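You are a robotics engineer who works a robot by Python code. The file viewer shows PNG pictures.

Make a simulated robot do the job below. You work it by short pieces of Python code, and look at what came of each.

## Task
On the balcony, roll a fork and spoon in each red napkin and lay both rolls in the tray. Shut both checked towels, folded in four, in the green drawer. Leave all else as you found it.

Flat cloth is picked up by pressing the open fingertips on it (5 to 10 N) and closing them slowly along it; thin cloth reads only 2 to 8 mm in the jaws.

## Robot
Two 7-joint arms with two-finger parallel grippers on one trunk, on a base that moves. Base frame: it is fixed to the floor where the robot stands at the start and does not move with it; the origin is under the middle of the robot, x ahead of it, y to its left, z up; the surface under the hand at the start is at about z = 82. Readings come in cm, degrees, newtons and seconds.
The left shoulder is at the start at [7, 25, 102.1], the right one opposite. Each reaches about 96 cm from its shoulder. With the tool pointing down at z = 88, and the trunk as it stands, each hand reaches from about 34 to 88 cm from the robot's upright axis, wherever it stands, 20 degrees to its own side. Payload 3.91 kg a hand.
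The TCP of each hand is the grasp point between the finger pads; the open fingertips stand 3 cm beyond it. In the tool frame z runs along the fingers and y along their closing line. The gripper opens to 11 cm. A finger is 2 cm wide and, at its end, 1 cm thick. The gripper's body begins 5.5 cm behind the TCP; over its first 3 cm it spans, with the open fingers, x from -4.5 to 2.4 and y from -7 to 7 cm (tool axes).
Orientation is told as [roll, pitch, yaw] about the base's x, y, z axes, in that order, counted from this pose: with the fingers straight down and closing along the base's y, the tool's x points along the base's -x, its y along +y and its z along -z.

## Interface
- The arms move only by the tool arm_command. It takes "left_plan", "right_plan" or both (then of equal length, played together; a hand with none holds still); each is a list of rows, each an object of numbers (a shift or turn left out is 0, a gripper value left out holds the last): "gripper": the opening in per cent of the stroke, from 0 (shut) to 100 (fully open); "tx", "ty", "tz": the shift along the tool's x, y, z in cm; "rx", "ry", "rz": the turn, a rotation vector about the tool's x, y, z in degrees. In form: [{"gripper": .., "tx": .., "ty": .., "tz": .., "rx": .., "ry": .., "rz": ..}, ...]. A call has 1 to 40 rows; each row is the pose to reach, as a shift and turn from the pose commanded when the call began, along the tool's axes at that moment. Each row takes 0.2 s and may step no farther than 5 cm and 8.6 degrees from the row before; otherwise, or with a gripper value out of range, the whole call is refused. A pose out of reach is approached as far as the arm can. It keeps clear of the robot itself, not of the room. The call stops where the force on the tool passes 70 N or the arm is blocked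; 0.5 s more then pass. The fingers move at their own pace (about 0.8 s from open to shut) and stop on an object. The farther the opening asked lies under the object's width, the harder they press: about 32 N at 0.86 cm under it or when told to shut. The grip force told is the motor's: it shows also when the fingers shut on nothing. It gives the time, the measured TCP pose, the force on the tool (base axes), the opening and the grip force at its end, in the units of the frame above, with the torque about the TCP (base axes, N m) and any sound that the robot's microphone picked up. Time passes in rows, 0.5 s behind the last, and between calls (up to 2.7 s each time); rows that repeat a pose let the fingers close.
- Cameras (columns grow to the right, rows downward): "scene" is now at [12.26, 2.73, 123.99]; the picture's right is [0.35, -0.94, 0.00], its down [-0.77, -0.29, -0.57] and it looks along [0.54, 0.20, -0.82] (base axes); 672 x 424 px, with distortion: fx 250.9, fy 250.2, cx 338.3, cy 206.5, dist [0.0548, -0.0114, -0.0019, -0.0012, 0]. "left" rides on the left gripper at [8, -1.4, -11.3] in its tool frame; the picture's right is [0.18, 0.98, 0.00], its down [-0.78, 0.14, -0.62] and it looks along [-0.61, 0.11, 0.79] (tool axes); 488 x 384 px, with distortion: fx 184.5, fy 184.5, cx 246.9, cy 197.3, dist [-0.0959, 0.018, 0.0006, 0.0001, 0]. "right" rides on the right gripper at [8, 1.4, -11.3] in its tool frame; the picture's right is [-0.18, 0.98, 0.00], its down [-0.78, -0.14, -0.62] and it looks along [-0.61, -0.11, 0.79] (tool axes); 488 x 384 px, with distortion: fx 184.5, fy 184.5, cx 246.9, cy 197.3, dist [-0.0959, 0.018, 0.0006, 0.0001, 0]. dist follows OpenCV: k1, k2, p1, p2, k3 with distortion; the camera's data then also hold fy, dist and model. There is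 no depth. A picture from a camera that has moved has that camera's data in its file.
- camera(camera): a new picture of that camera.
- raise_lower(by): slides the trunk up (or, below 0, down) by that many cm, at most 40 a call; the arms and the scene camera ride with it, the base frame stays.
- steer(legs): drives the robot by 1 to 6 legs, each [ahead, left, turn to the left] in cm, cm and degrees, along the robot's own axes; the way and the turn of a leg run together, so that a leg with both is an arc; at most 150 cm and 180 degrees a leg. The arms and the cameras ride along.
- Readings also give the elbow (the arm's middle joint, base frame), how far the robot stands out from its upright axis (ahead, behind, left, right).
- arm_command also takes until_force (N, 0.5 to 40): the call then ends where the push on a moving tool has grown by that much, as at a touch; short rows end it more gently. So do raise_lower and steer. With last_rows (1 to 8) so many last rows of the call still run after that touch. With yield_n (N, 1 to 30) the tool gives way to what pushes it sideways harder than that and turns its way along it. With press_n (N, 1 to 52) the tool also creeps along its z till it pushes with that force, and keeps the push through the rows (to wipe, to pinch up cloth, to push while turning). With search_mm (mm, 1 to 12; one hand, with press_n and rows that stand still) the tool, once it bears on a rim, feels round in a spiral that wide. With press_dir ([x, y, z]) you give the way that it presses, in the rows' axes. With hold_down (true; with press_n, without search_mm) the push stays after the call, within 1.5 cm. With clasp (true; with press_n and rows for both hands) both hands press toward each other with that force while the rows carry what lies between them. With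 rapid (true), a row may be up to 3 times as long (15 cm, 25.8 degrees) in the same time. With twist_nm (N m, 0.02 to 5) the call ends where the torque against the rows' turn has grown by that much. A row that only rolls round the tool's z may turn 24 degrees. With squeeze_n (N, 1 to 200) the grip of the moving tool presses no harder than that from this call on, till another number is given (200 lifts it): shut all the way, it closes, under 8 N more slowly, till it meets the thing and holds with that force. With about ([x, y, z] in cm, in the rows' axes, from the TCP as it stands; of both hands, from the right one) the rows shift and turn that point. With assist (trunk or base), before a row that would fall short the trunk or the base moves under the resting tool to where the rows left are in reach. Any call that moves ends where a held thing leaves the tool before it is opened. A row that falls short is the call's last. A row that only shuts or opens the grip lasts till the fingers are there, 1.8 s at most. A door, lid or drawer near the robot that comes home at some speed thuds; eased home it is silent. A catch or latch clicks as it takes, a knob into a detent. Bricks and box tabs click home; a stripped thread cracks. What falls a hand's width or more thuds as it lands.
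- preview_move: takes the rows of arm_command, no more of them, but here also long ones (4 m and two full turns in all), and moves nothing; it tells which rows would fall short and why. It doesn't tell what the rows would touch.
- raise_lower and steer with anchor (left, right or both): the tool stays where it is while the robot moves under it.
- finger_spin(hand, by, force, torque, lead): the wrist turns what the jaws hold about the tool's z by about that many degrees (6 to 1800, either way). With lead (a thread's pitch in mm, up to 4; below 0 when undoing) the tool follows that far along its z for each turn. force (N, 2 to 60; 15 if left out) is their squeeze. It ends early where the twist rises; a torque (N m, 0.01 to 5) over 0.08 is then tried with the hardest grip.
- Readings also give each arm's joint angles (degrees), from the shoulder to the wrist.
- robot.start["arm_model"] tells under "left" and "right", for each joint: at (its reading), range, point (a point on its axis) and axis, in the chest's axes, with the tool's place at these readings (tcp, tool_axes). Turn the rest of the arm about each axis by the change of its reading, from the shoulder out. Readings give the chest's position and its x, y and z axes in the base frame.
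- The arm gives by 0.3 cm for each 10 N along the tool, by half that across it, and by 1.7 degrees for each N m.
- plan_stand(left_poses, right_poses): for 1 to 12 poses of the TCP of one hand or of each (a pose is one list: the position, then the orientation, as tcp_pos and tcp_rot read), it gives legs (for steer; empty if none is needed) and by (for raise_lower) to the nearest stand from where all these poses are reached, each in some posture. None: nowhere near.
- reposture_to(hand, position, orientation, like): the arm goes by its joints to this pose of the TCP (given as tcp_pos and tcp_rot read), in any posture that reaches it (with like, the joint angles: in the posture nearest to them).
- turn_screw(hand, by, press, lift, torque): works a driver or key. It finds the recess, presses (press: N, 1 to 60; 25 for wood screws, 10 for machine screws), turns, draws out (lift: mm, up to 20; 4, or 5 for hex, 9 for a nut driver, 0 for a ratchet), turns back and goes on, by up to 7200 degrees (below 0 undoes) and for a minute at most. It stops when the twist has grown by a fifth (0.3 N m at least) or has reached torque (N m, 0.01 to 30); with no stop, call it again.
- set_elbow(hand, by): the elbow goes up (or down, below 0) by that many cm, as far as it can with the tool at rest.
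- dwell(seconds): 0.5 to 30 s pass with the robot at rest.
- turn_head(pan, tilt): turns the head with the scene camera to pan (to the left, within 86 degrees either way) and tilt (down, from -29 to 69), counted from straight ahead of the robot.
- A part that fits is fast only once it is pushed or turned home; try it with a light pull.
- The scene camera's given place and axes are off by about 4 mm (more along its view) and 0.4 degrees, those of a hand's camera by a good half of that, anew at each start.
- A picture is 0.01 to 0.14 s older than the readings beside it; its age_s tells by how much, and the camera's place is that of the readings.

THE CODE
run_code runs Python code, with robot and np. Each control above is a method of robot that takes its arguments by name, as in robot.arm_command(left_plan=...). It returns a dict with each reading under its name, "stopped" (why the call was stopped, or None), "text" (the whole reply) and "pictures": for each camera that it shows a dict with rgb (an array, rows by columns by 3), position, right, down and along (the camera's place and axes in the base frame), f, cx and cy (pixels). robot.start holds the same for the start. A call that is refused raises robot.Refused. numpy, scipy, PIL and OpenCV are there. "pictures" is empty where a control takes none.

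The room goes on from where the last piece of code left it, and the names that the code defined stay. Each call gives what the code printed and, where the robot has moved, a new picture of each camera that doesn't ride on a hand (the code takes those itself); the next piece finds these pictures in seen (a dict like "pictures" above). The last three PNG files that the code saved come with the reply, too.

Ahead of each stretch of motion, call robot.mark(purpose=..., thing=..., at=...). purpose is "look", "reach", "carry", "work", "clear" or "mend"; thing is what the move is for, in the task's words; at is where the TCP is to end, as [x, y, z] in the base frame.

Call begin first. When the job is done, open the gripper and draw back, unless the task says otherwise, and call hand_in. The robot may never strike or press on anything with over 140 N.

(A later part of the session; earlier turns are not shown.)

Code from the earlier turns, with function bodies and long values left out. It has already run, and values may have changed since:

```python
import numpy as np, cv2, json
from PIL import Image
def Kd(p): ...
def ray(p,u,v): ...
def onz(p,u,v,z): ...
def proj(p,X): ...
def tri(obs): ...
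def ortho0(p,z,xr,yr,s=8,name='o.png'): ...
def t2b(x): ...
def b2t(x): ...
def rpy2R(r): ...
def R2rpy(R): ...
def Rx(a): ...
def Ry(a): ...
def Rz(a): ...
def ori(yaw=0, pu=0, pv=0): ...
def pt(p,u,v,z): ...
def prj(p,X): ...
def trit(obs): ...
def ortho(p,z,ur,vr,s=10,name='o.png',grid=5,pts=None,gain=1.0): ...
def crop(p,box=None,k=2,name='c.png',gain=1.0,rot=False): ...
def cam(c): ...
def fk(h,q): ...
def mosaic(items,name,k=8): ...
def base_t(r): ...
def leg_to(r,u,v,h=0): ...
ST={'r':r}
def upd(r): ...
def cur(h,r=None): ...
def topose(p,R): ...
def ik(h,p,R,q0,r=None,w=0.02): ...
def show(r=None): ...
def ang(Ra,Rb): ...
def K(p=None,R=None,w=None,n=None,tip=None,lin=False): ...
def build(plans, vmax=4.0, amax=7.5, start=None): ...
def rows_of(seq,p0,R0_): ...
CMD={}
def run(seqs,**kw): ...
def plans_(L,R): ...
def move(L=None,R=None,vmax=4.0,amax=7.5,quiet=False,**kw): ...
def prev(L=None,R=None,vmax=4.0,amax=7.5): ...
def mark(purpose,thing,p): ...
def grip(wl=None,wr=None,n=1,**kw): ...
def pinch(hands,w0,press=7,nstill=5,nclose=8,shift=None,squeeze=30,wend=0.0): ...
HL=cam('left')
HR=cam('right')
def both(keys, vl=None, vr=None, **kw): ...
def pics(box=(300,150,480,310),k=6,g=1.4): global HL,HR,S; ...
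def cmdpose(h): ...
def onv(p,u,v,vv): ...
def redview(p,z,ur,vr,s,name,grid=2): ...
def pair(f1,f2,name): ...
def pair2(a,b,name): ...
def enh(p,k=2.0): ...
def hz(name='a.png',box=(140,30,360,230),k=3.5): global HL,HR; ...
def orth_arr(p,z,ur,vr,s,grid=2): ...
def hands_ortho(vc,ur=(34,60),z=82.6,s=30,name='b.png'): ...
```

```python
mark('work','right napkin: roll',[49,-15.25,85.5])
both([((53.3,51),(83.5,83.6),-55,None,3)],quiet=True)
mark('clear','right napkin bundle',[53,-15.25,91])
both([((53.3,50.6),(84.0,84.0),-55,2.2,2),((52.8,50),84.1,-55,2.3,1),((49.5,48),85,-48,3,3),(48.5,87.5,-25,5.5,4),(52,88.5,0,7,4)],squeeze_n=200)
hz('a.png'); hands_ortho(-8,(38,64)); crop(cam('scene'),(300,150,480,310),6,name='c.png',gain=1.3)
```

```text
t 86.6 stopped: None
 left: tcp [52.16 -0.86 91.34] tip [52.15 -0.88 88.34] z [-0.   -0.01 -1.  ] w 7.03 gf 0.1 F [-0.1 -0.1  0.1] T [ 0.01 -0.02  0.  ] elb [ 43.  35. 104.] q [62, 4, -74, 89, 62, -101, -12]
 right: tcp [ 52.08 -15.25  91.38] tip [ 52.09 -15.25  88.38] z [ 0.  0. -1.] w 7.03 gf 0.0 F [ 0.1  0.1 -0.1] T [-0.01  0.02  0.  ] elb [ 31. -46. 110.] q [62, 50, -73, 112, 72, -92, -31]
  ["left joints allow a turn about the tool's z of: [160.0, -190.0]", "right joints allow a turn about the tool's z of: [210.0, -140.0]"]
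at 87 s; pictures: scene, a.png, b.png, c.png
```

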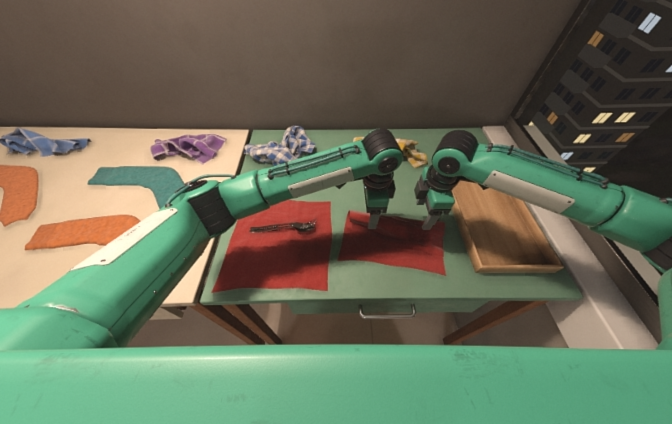

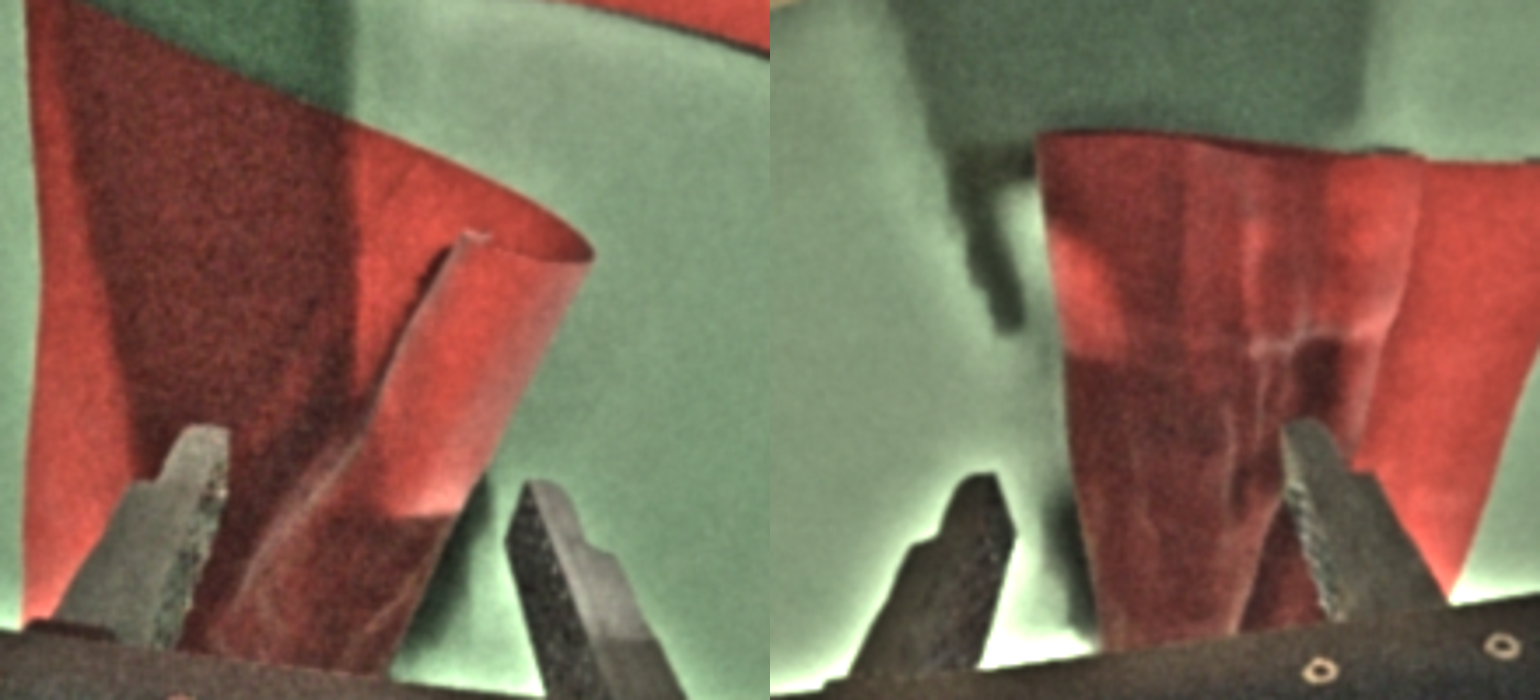

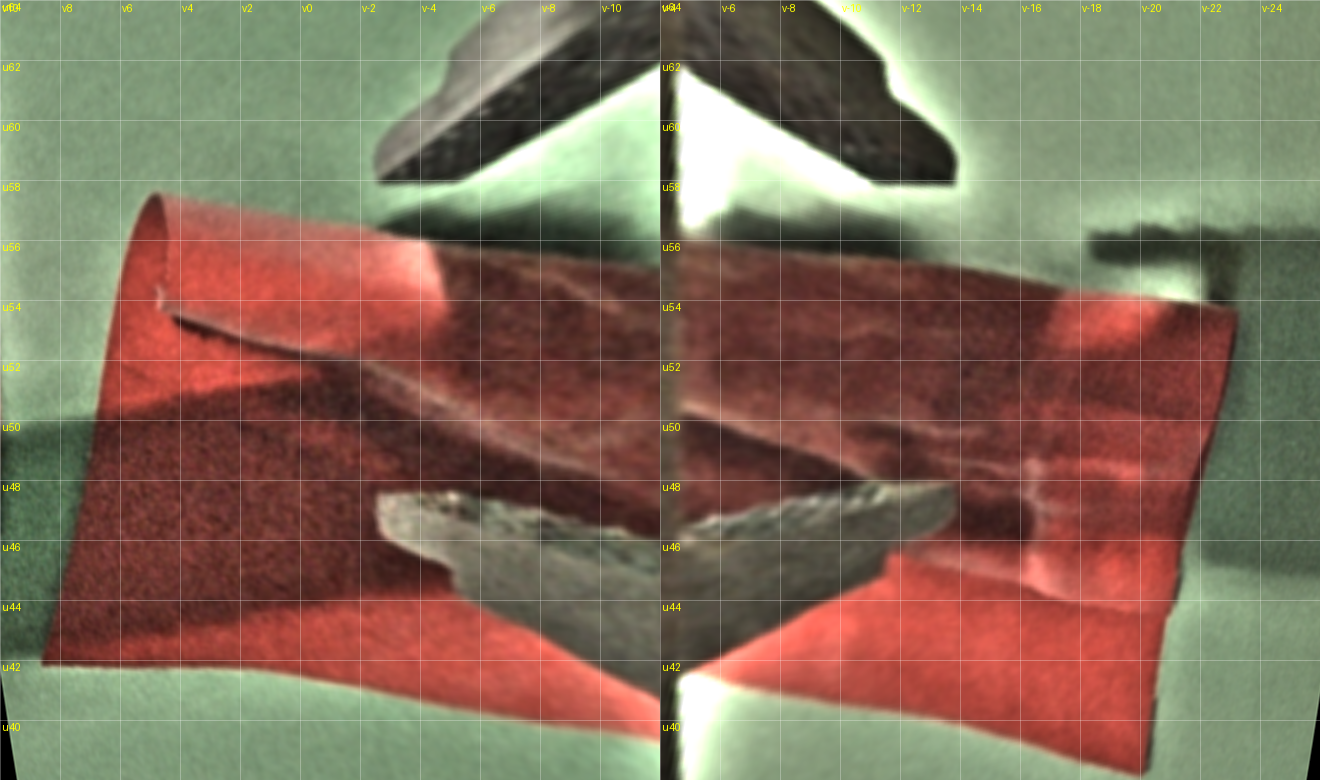

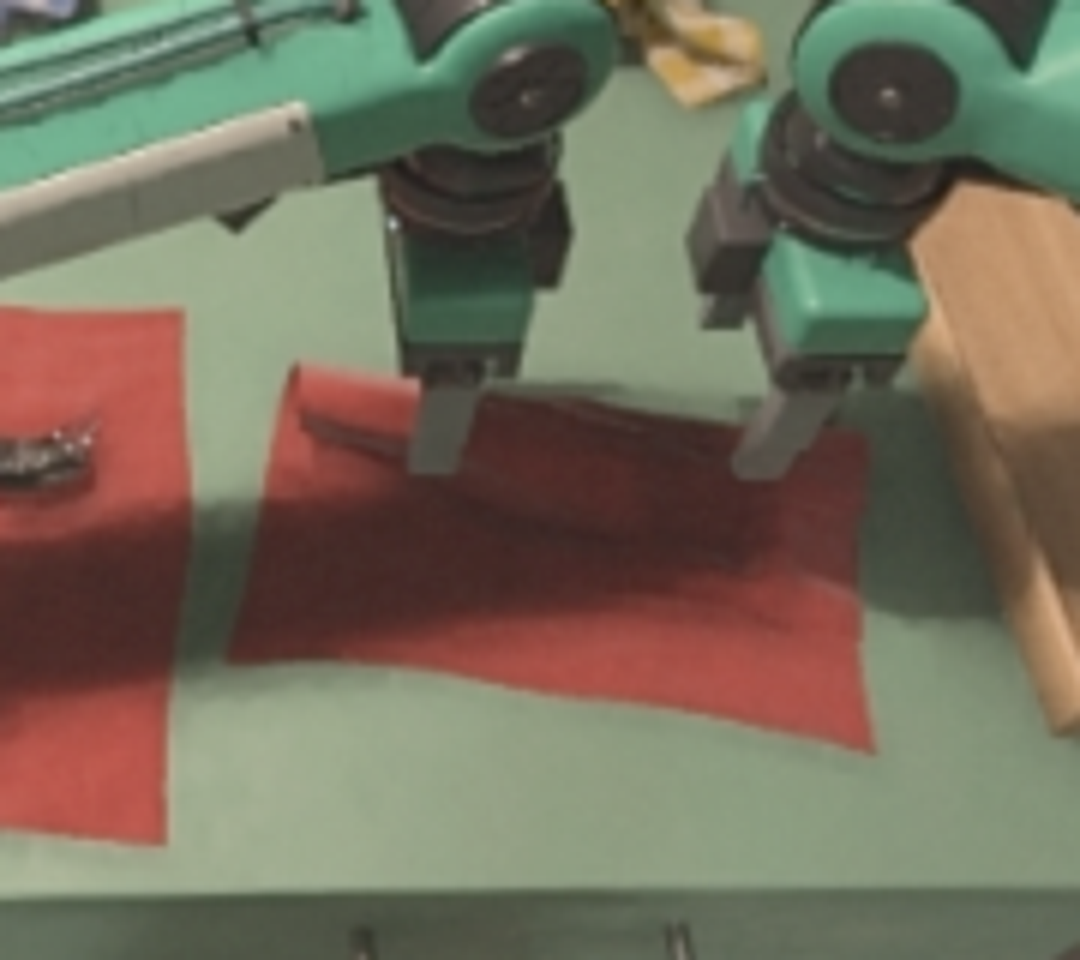

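```python
mark('reach','right napkin bundle at the necks',[53,-9.3,85.1])
YB=-7.5
def oriB(h,pitch,lean=0,yb=None):
    yb=YB if yb is None else yb
    s=1 if h=='left' else -1
    return Rz(yb)@ori(-90*s,pitch,lean*s)
move(L=[K(tip=[55,5,89.5],R=oriB('left',0,10),n=4),K(tip=[56,9,88.5],R=oriB('left',0,22),n=4)],
     R=[K(tip=[52.8,-9.8,85.6],R=oriB('right',3),w=6.3),K(tip=[53.0,-9.3,82.15])])
hz('a.png',box=(120,30,380,260),k=3)
```

```text
t 89.4 stopped: None
 left: tcp [56.02 10.08 91.39] tip [55.89  8.98 88.6 ] z [-0.04 -0.37 -0.93] w 7.03 gf 0.1 F [-0.6  0.3 -0.2] T [-0.04 -0.08  0.03] elb [ 38.  48. 101.] q [55, 24, -62, 97, 71, -86, -35]
 right: tcp [53.08 -9.31 85.18] tip [52.91 -9.3  82.18] z [-0.06  0.   -1.  ] w 6.33 gf 0.0 F [0.3 0.1 0. ] T [-0.01  0.04  0.01] elb [ 34. -41. 106.] q [58, 40, -75, 104, 68, -90, -22]
  ["left joints allow a turn about the tool's z of: [140.0, -220.0]", "right joints allow a turn about the tool's z of: [210.0, -150.0]"]
at 89 s; pictures: scene, a.png
```

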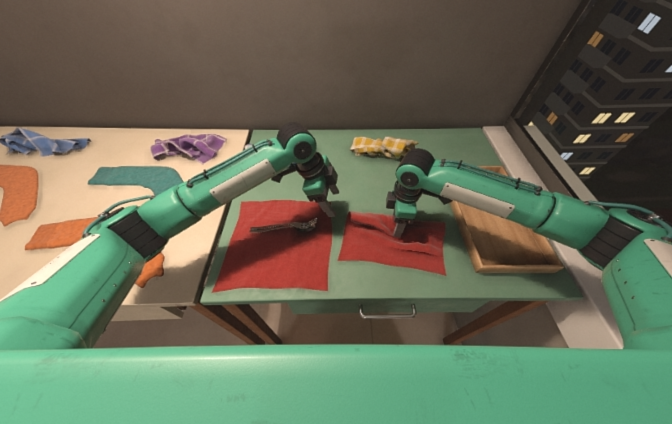

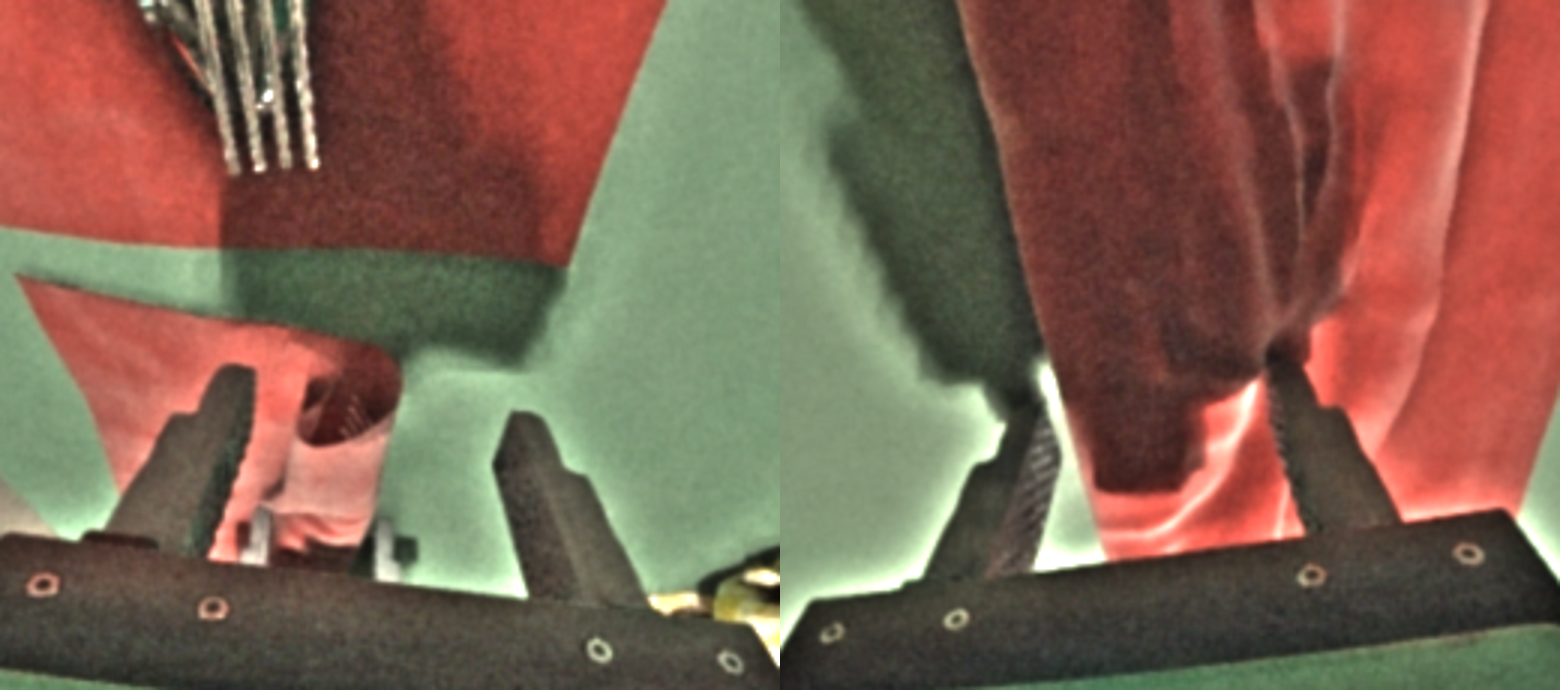

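```python
def avgcam(c,n=4):
    ps=[cam(c) for i in range(n)]; q=dict(ps[-1]); q['rgb']=np.mean([p['rgb'] for p in ps],0).round().astype(np.uint8); return q
HL=avgcam('left',6)
crop(HL,(185,125,285,225),11,name='a.png',gain=1.7)
```

```text
at 89 s; pictures: a.png
```

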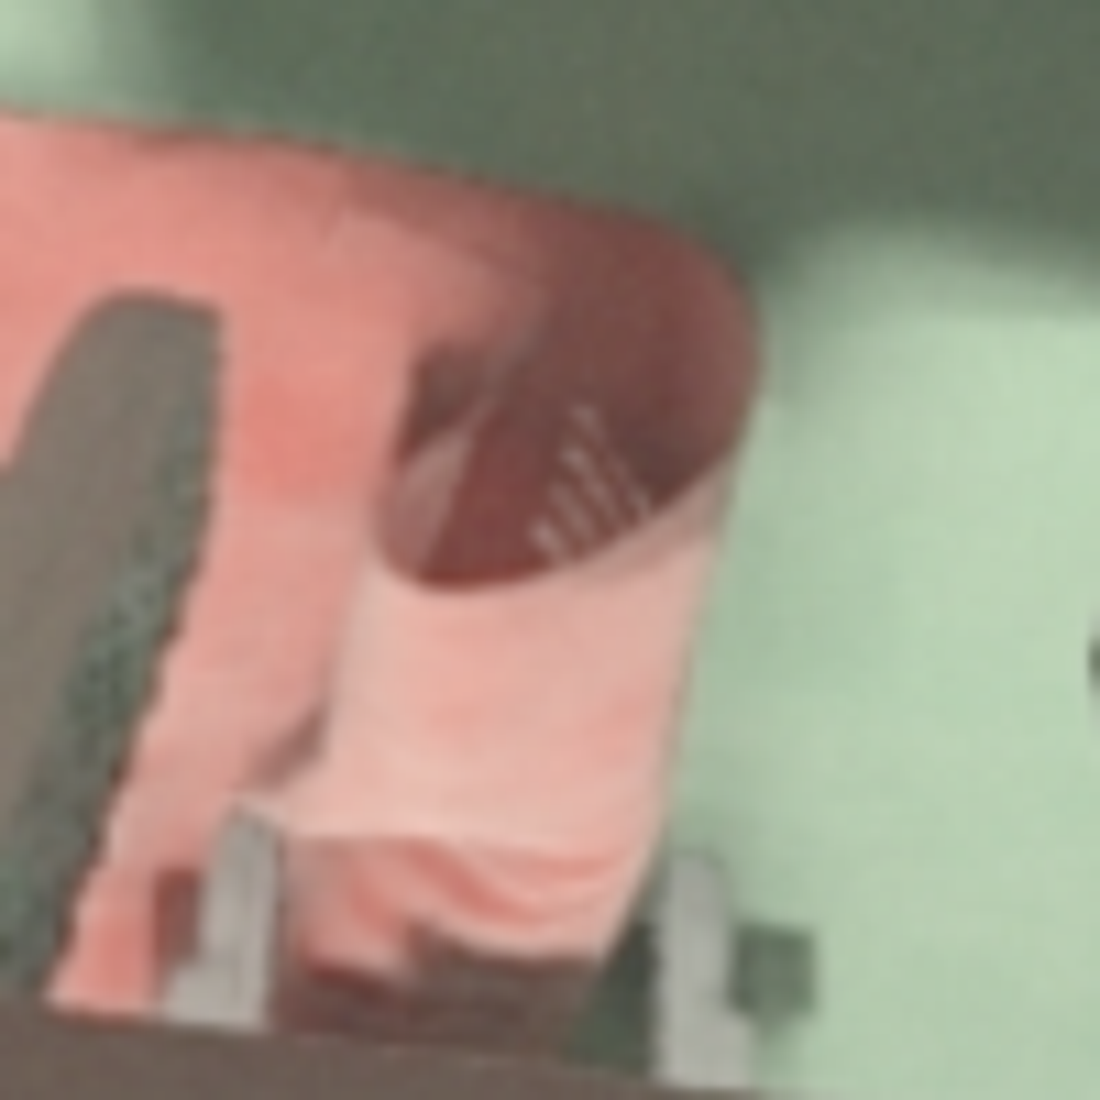

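```python
mark('work','right napkin: roll',[51,-9,85.1])
d=Rz(YB)@np.array([1,0,0.])
c0=np.array([53.0,-9.3,82.12])
move(R=[K(tip=c0-d*1.9,w=2.5,n=6,lin=True)],squeeze_n=10)
hz('b.png',box=(150,60,350,240),k=4)
r=grip(None,0,squeeze_n=10)
hz('a.png',box=(150,60,350,240),k=4)
```

```text
t 91.0 stopped: None
 left: tcp [56.02 10.08 91.39] tip [55.89  8.98 88.6 ] z [-0.04 -0.37 -0.93] w 7.03 gf 0.0 F [-0.7  0.3 -0.1] T [-0.04 -0.09  0.04] elb [ 38.  48. 101.] q [55, 24, -62, 97, 71, -86, -35]
 right: tcp [51.27 -9.06 85.08] tip [51.09 -9.04 82.09] z [-0.06  0.01 -1.  ] w 4.23 gf 0.0 F [0.2 0.4 0. ] T [-0.05  0.    0.02] elb [ 33. -41. 106.] q [58, 41, -76, 107, 68, -90, -20]
  ["right joints allow a turn about the tool's z of: [210.0, -150.0]"]
t 93.5 stopped: None
 left: tcp [56.02 10.09 91.39] tip [55.89  8.99 88.6 ] z [-0.04 -0.37 -0.93] w 7.03 gf 0.0 F [-0.6  0.3 -0.2] T [-0.05 -0.08  0.03] elb [ 38.  48. 101.] q [55, 24, -62, 97, 71, -86, -35]
 right: tcp [51.27 -9.11 85.17] tip [51.11 -9.09 82.17] z [-0.05  0.01 -1.  ] w 0.77 gf 9.5 F [0.1 0.2 0.1] T [ 0.   -0.02  0.02] elb [ 33. -41. 106.] q [58, 41, -76, 107, 68, -90, -20]
  ["right joints allow a turn about the tool's z of: [210.0, -150.0]"]
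at 94 s; pictures: scene, b.png, a.png
```

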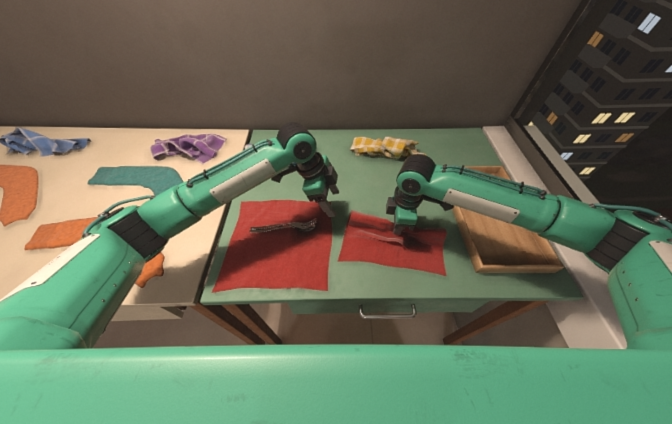

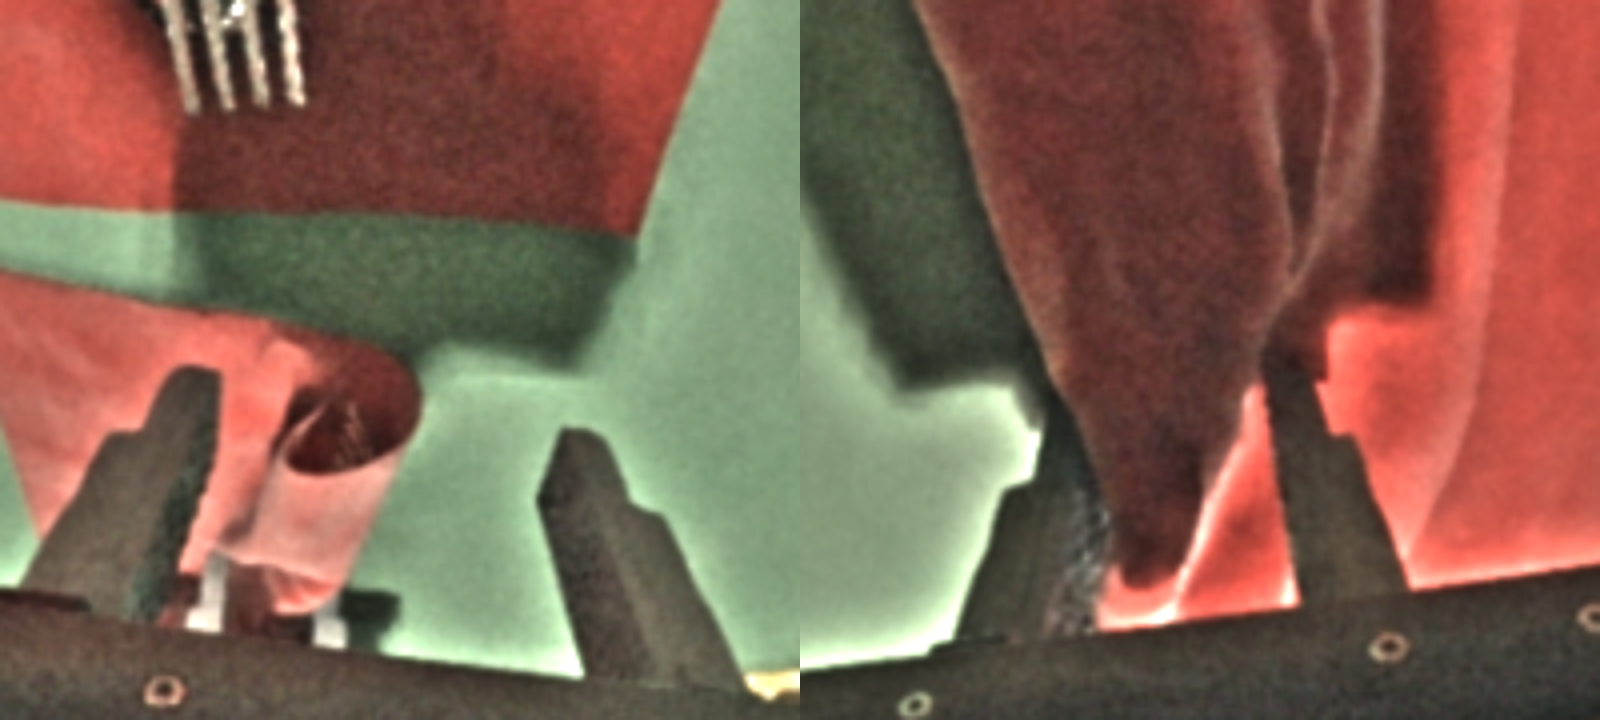

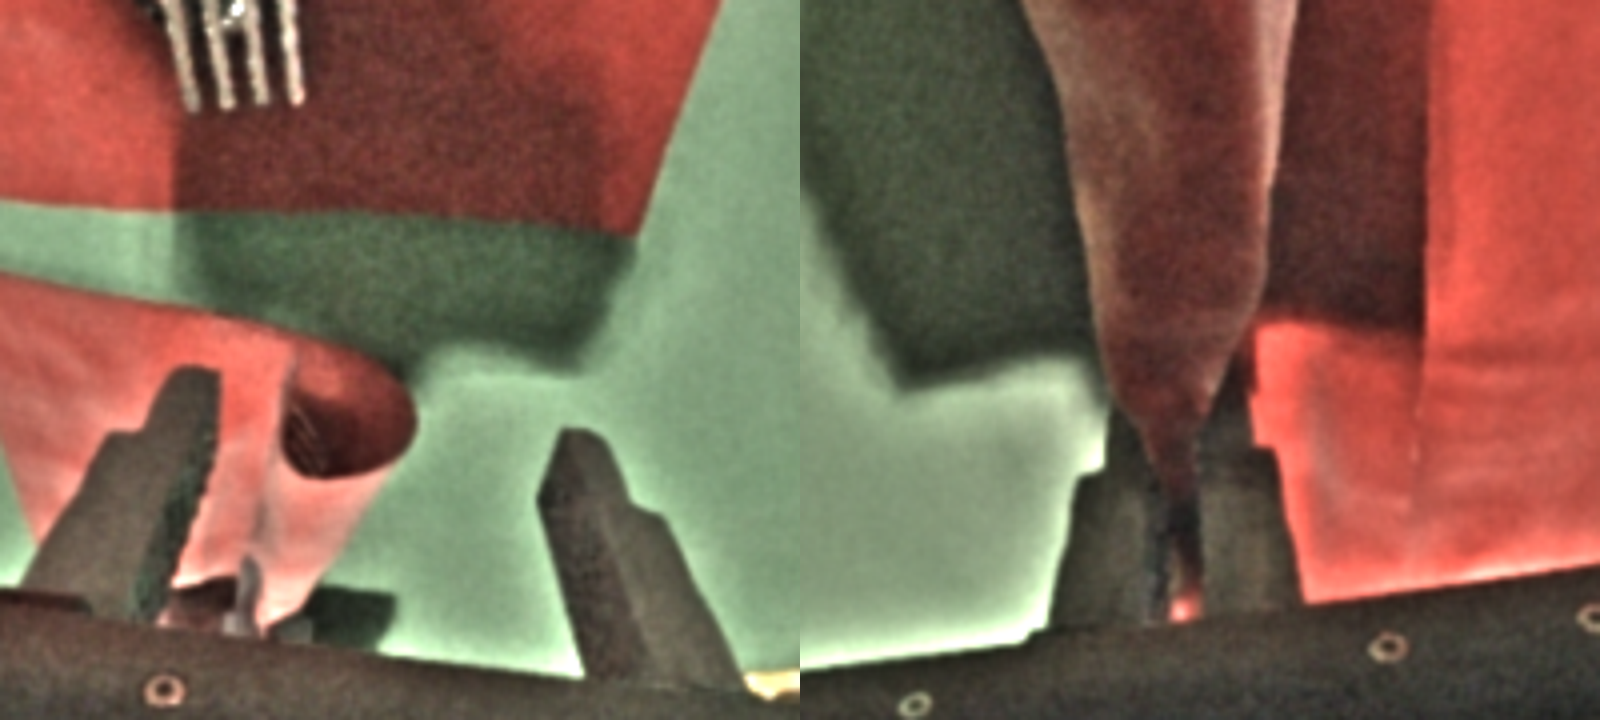

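```python
def coax(h,phi,yb=0):
    # tool along the roll axis; phi=0: camera away from the robot; phi grows in the winding direction
    z=np.array([0,-1.,0]) if h=='left' else np.array([0,1.,0]); x=np.array([1.,0,0]); y=np.cross(z,x)
    return Rz(yb)@Ry(-phi)@np.stack([x,y,z],1)
def tcp_of(tip,R): return np.array(tip,float)-3*R[:,2]
for h,tip in (('left',[64,3,92]),('right',[64,-9,92]),('left',[64,6,99]),('right',[64,-6,99])):
    for q0 in ([50,20,-40,70,110,-70,160],[35,10,-10,70,100,-90,160]):
        R=coax(h,20); print(h,tip,ik(h,tcp_of(tip,R),R,q0))
R=ori(90,-80); print(ik('right',tcp_of([65,-4,92],R),R,ST['r']['right_joint angles']))
```

```text
left [64, 3, 92] (array([ 35.5,  13.5, -36.9,  70.7, 118.1, -61.6, 164.5]), 0.0, array([31. , 41.8, 91.2]))
left [64, 3, 92] (array([ 2.910e+01,  1.000e-01, -1.370e+01,  7.070e+01,  9.470e+01,
       -7.690e+01,  1.693e+02]), 0.0, array([28.1, 33.2, 88.1]))
right [64, -9, 92] (array([ 33.2,  30.6, -27.4,  67.5, 129. , -80.3, 159.6]), 0.0, array([ 27.3, -36. ,  93.8]))
right [64, -9, 92] (array([ 29.2,  17. ,  -3.2,  67.5, 106.8, -93.8, 166.8]), 0.0, array([ 27.2, -28. ,  89.6]))
left [64, 6, 99] (array([ 39.6,  20.7, -39.7,  79.3, 122.5, -58.3, 172. ]), 0.0, array([32.3, 46.5, 94. ]))
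left [64, 6, 99] (array([ 39.6,  20.6, -39.7,  79.3, 122.5, -58.3, 172. ]), 0.0, array([32.3, 46.5, 94. ]))
right [64, -6, 99] (array([ 35.5,  31.8, -27.9,  77. , 128.7, -74.5, 168.9]), 0.0, array([ 28.2, -36.7,  95. ]))
right [64, -6, 99] (array([ 33.3,  27.4, -20.4,  77. , 121.8, -78.8, 172. ]), 0.0, array([ 28. , -34.2,  93.1]))
(array([ 55.1,  37.3, -91. , 111.6, -26.4, -76. ,   7.5]), 0.0, array([ 33.8, -39.1, 103.1]))
at 94 s; pictures: none, as the robot has not moved
```

```python
mark('work','right napkin: lift the bundle for winding',[55,-5,96])
CMD.clear()
Lk=[K(tip=[56.5,11,92],R=ori(-80,0,27),n=3),K(tip=[57.5,16,97],R=ori(-45,0,40),n=5),K(tip=[58,19,99],R=ori(-5,0,52),n=6)]
Rk=[K(tip=[51.6,-9,84.8],R=oriB('right',-10)),K(tip=[54.5,-7.5,90.5],R=oriB('right',-45,yb=-3)),K(tip=[58,-5,96],R=ori(90,-88))]
prev(Lk,Rk)
move(Lk,Rk,squeeze_n=20)
hz('a.png',box=(100,20,400,260),k=2.6); crop(cam('scene'),(240,130,480,310),5,name='c.png',gain=1.3)
```

```text
14 rows: every row is in reach
t 97.4 stopped: None
 left: tcp [ 58.    21.45 100.78] tip [57.99 19.08 98.94] z [-0.   -0.79 -0.61] w 7.03 gf 0.2 F [-1.3  0.8 -0.9] T [-0.17 -0.1   0.15] elb [30. 57. 99.] q [42, 37, -36, 102, 94, -77, 38]
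 right: tcp [55.04 -4.99 96.04] tip [58.03 -4.98 95.91] z [ 1.    0.   -0.04] w 0.21 gf 19.6 F [-0.3 -0.4 -0.5] T [-0.   -0.01  0.07] elb [ 31. -41. 103.] q [53, 42, -94, 124, -38, -85, 8]
  ["left joints allow a turn about the tool's z of: [210.0, -130.0]", "right joints allow a turn about the tool's z of: [250.0, -220.0]"]
at 98 s; pictures: scene, a.png, c.png
```

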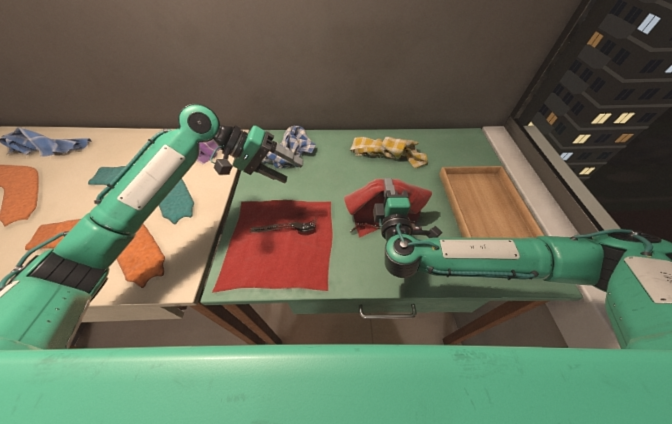

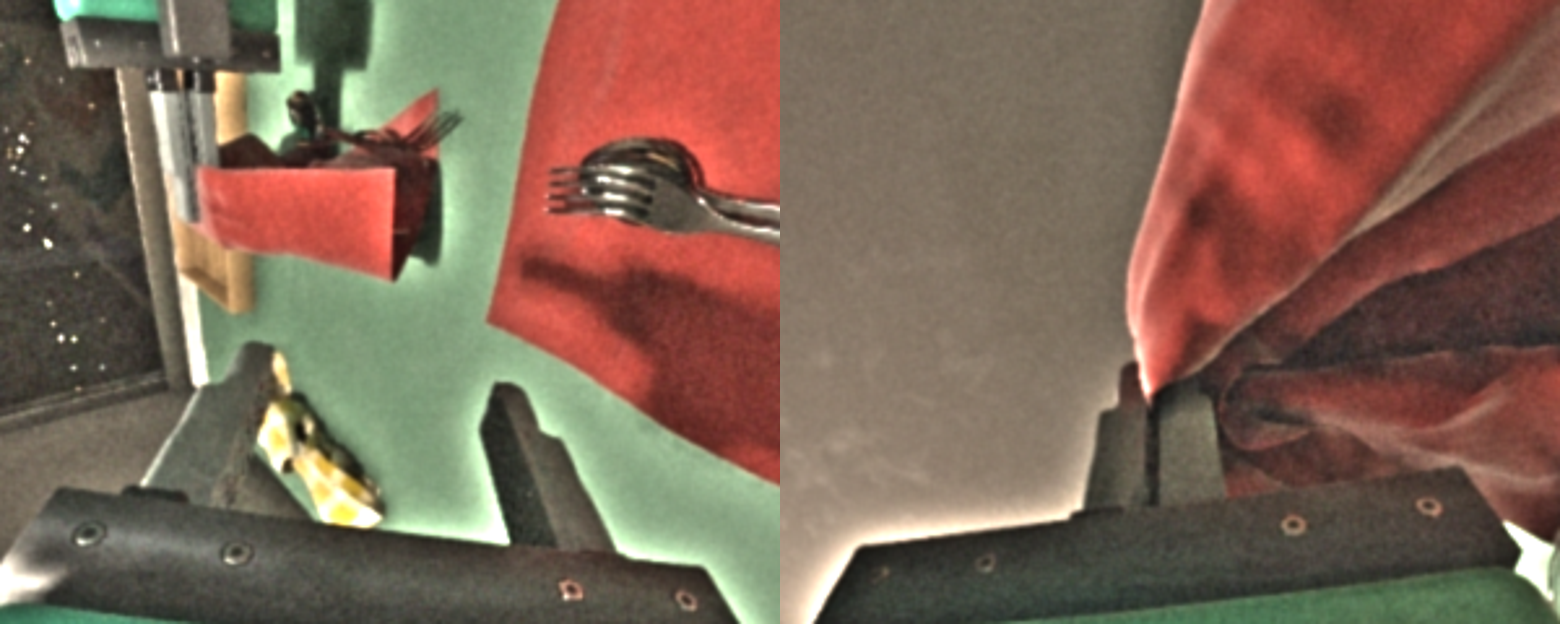

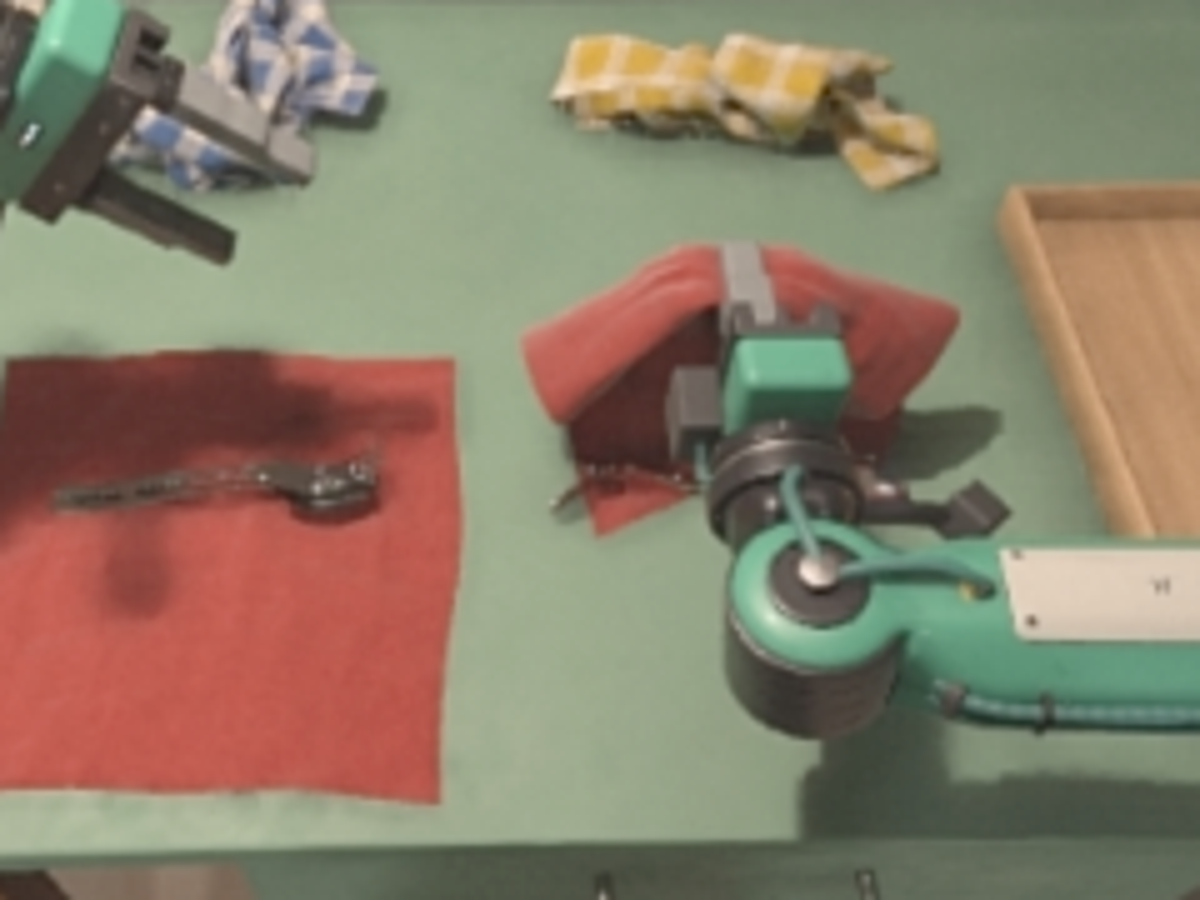

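```python
HL=avgcam('left');HR=avgcam('right');S=avgcam('scene')
crop(HL,(130,20,330,150),6,name='a.png',gain=1.4); crop(HR,None,2.4,name='b.png',gain=1.5)
ortho(S,82,(35,75),(-28,14),24,name='c.png',grid=2,gain=1.3)
```

```text
at 98 s; pictures: a.png, b.png, c.png
```

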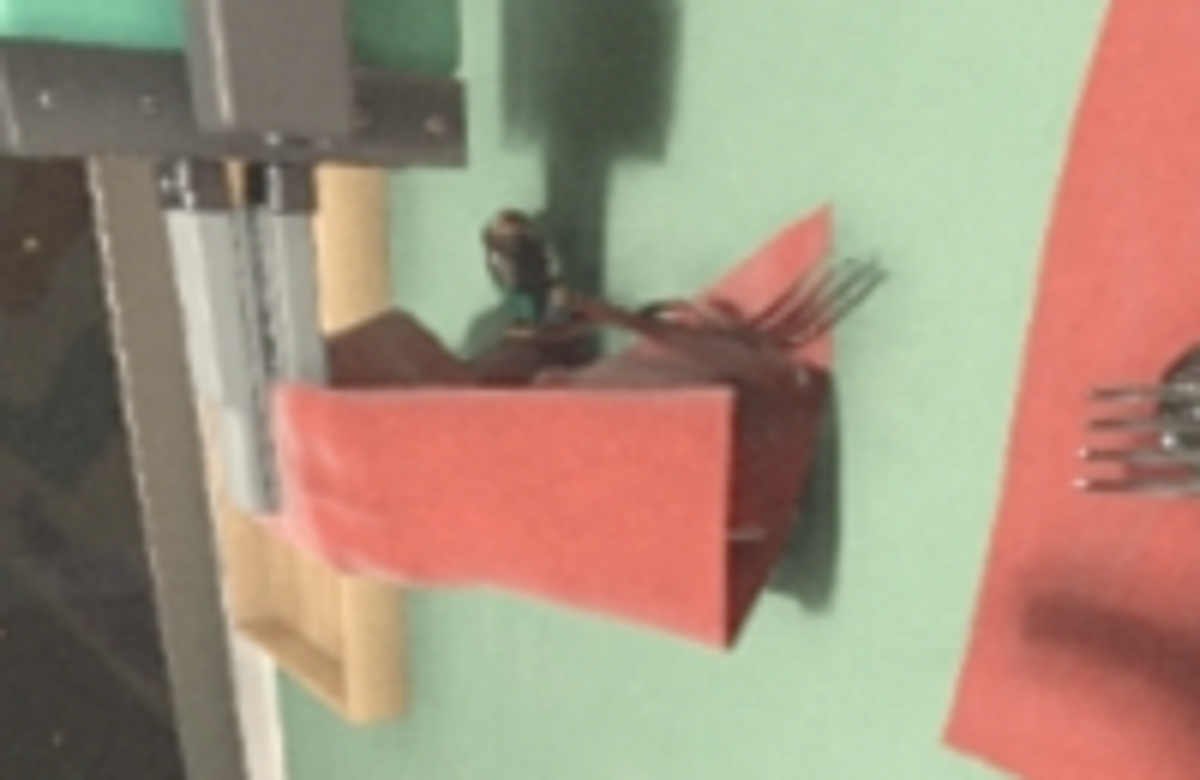

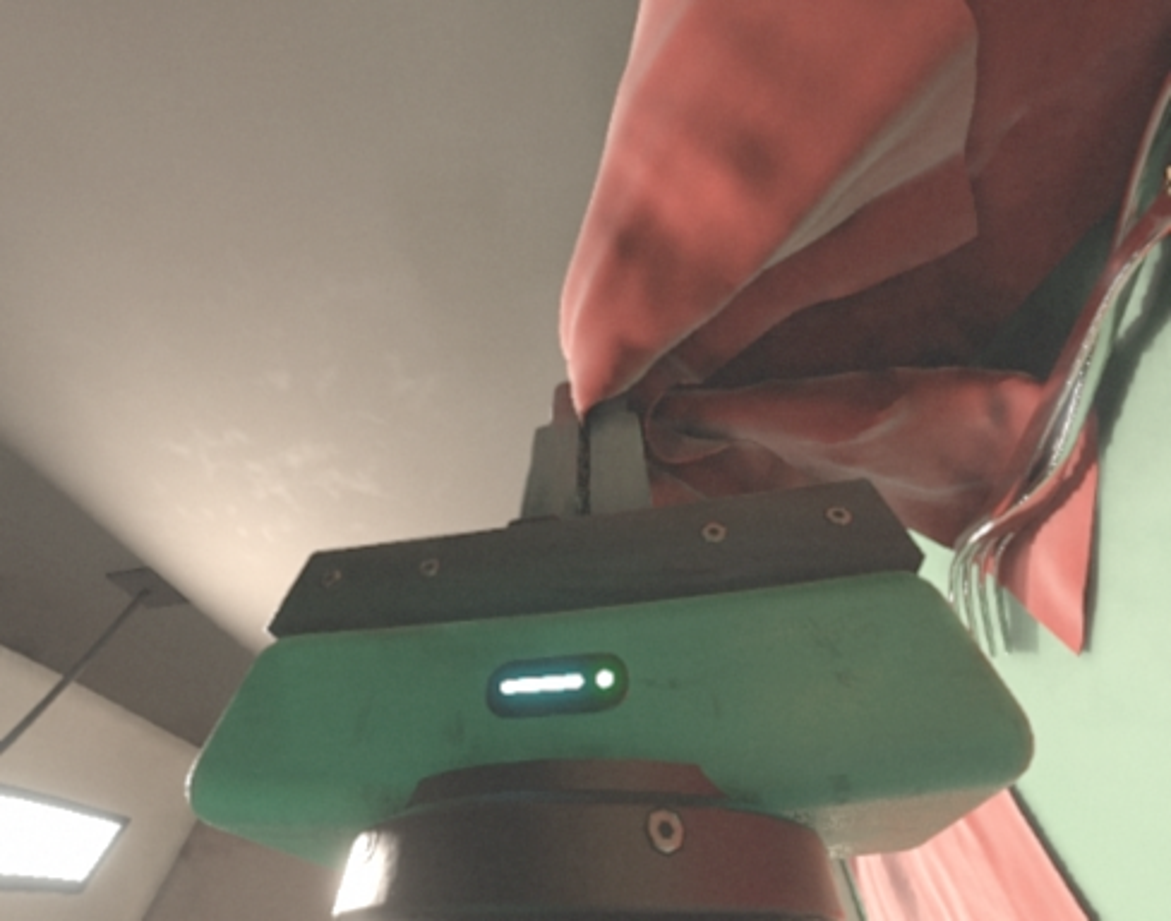

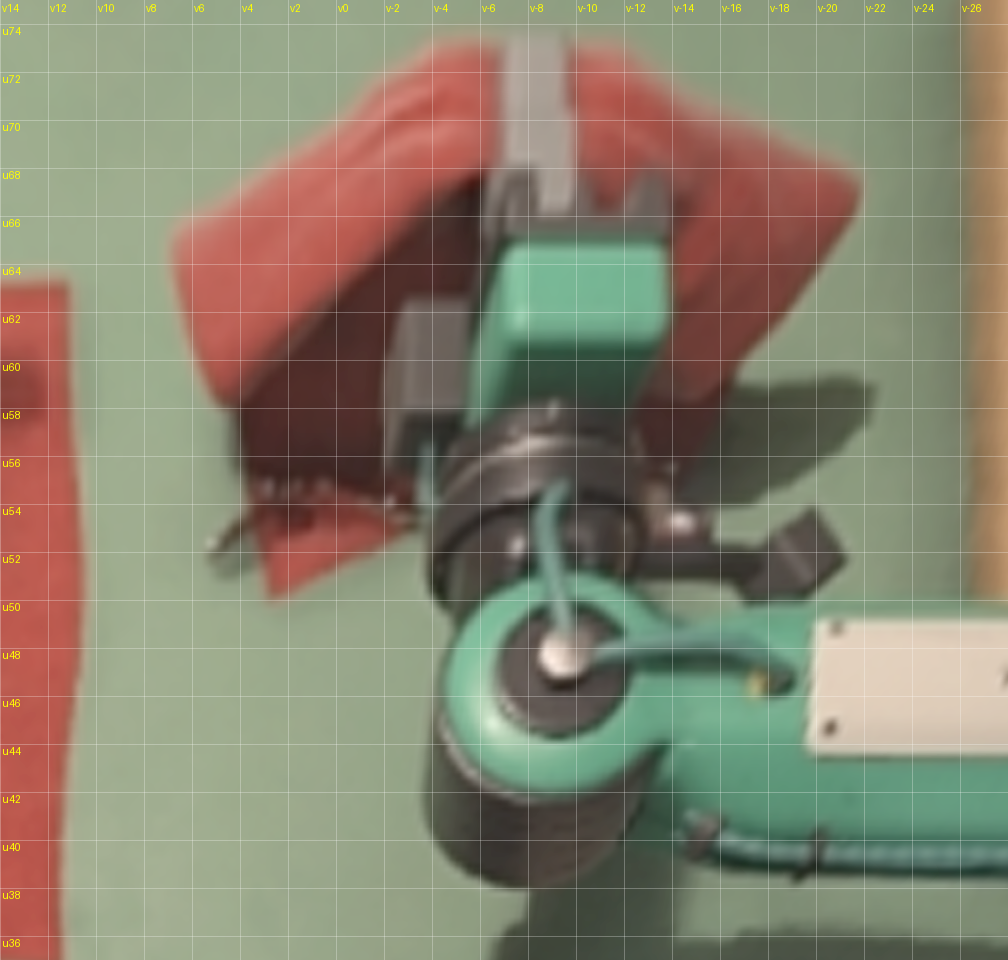

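```python
mark('mend','right napkin: lay it down again',[71,-6,86])
CMD.clear()
Rk=[K(tip=[63,-5.5,93],R=ori(90,-65),n=4),K(tip=[69,-6,87.5],R=ori(90,-40),n=4),K(tip=[73.5,-6,83.6],R=ori(90,-22),n=4)]
Lk=[K(tip=[58.3,21,97.5],R=ori(-32,0,36)),K(tip=[58.7,25,94],R=ori(-62,0,18)),K(tip=[59,30,90],R=ori(-90,0,0),w=3.4)]
prev(Lk,Rk); move(Lk,Rk)
mark('clear','right napkin',[66,-2,95])
move(R=[K(tip=[73.5,-6,84],w=2.5,n=2),K(n=1),K(tip=[72.5,-6,88],R=ori(90,-18),w=3.4,n=3),K(tip=[60,18,90],R=ori(90,0),n=7)])
S=cam('scene'); ortho(S,82,(30,85),(-30,45),16,name='c.png',grid=5,gain=1.2)
HL=cam('left');HR=cam('right'); hands_ortho(24.5,(40,66),z=82.1)
```

```text
15 rows: every row is in reach
t 101.1 stopped: None
 left: tcp [58.95 30.05 93.04] tip [58.97 30.06 90.04] z [ 0.01  0.   -1.  ] w 3.39 gf 0.1 F [-0.4 -0.2 -0.1] T [ 0.04 -0.04  0.01] elb [ 35.  58. 107.] q [60, 40, -63, 100, 68, -100, -38]
 right: tcp [72.41 -5.96 86.45] tip [73.55 -5.97 83.68] z [ 0.38 -0.   -0.92] w 0.21 gf 19.3 F [-0.1  0.2 -0.2] T [-0.02 -0.    0.01] elb [ 40. -33. 109.] q [68, 28, -83, 80, 53, -70, -34]
  ["left joints allow a turn about the tool's z of: [130.0, -220.0]", "right joints allow a turn about the tool's z of: [260.0, -150.0]"]
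t 104.9 stopped: None
 left: tcp [59.07 29.98 93.02] tip [59.07 29.98 90.02] z [ 0.  0. -1.] w 3.39 gf 0.0 F [ 0.1 -0.  -0.1] T [0.01 0.01 0.  ] elb [ 35.  58. 107.] q [60, 40, -63, 100, 68, -100, -38]
 right: tcp [60.1  18.03 93.  ] tip [60.1  18.02 90.  ] z [-0. -0. -1.] w 3.43 gf 0.0 F [ 0.1 -0.   0.4] T [-0.    0.02  0.01] elb [ 45. -16. 111.] q [73, 2, -81, 74, 72, -93, -20]
  ["right joints allow a turn about the tool's z of: [140.0, -150.0]"]
at 105 s; pictures: scene, c.png, b.png
```

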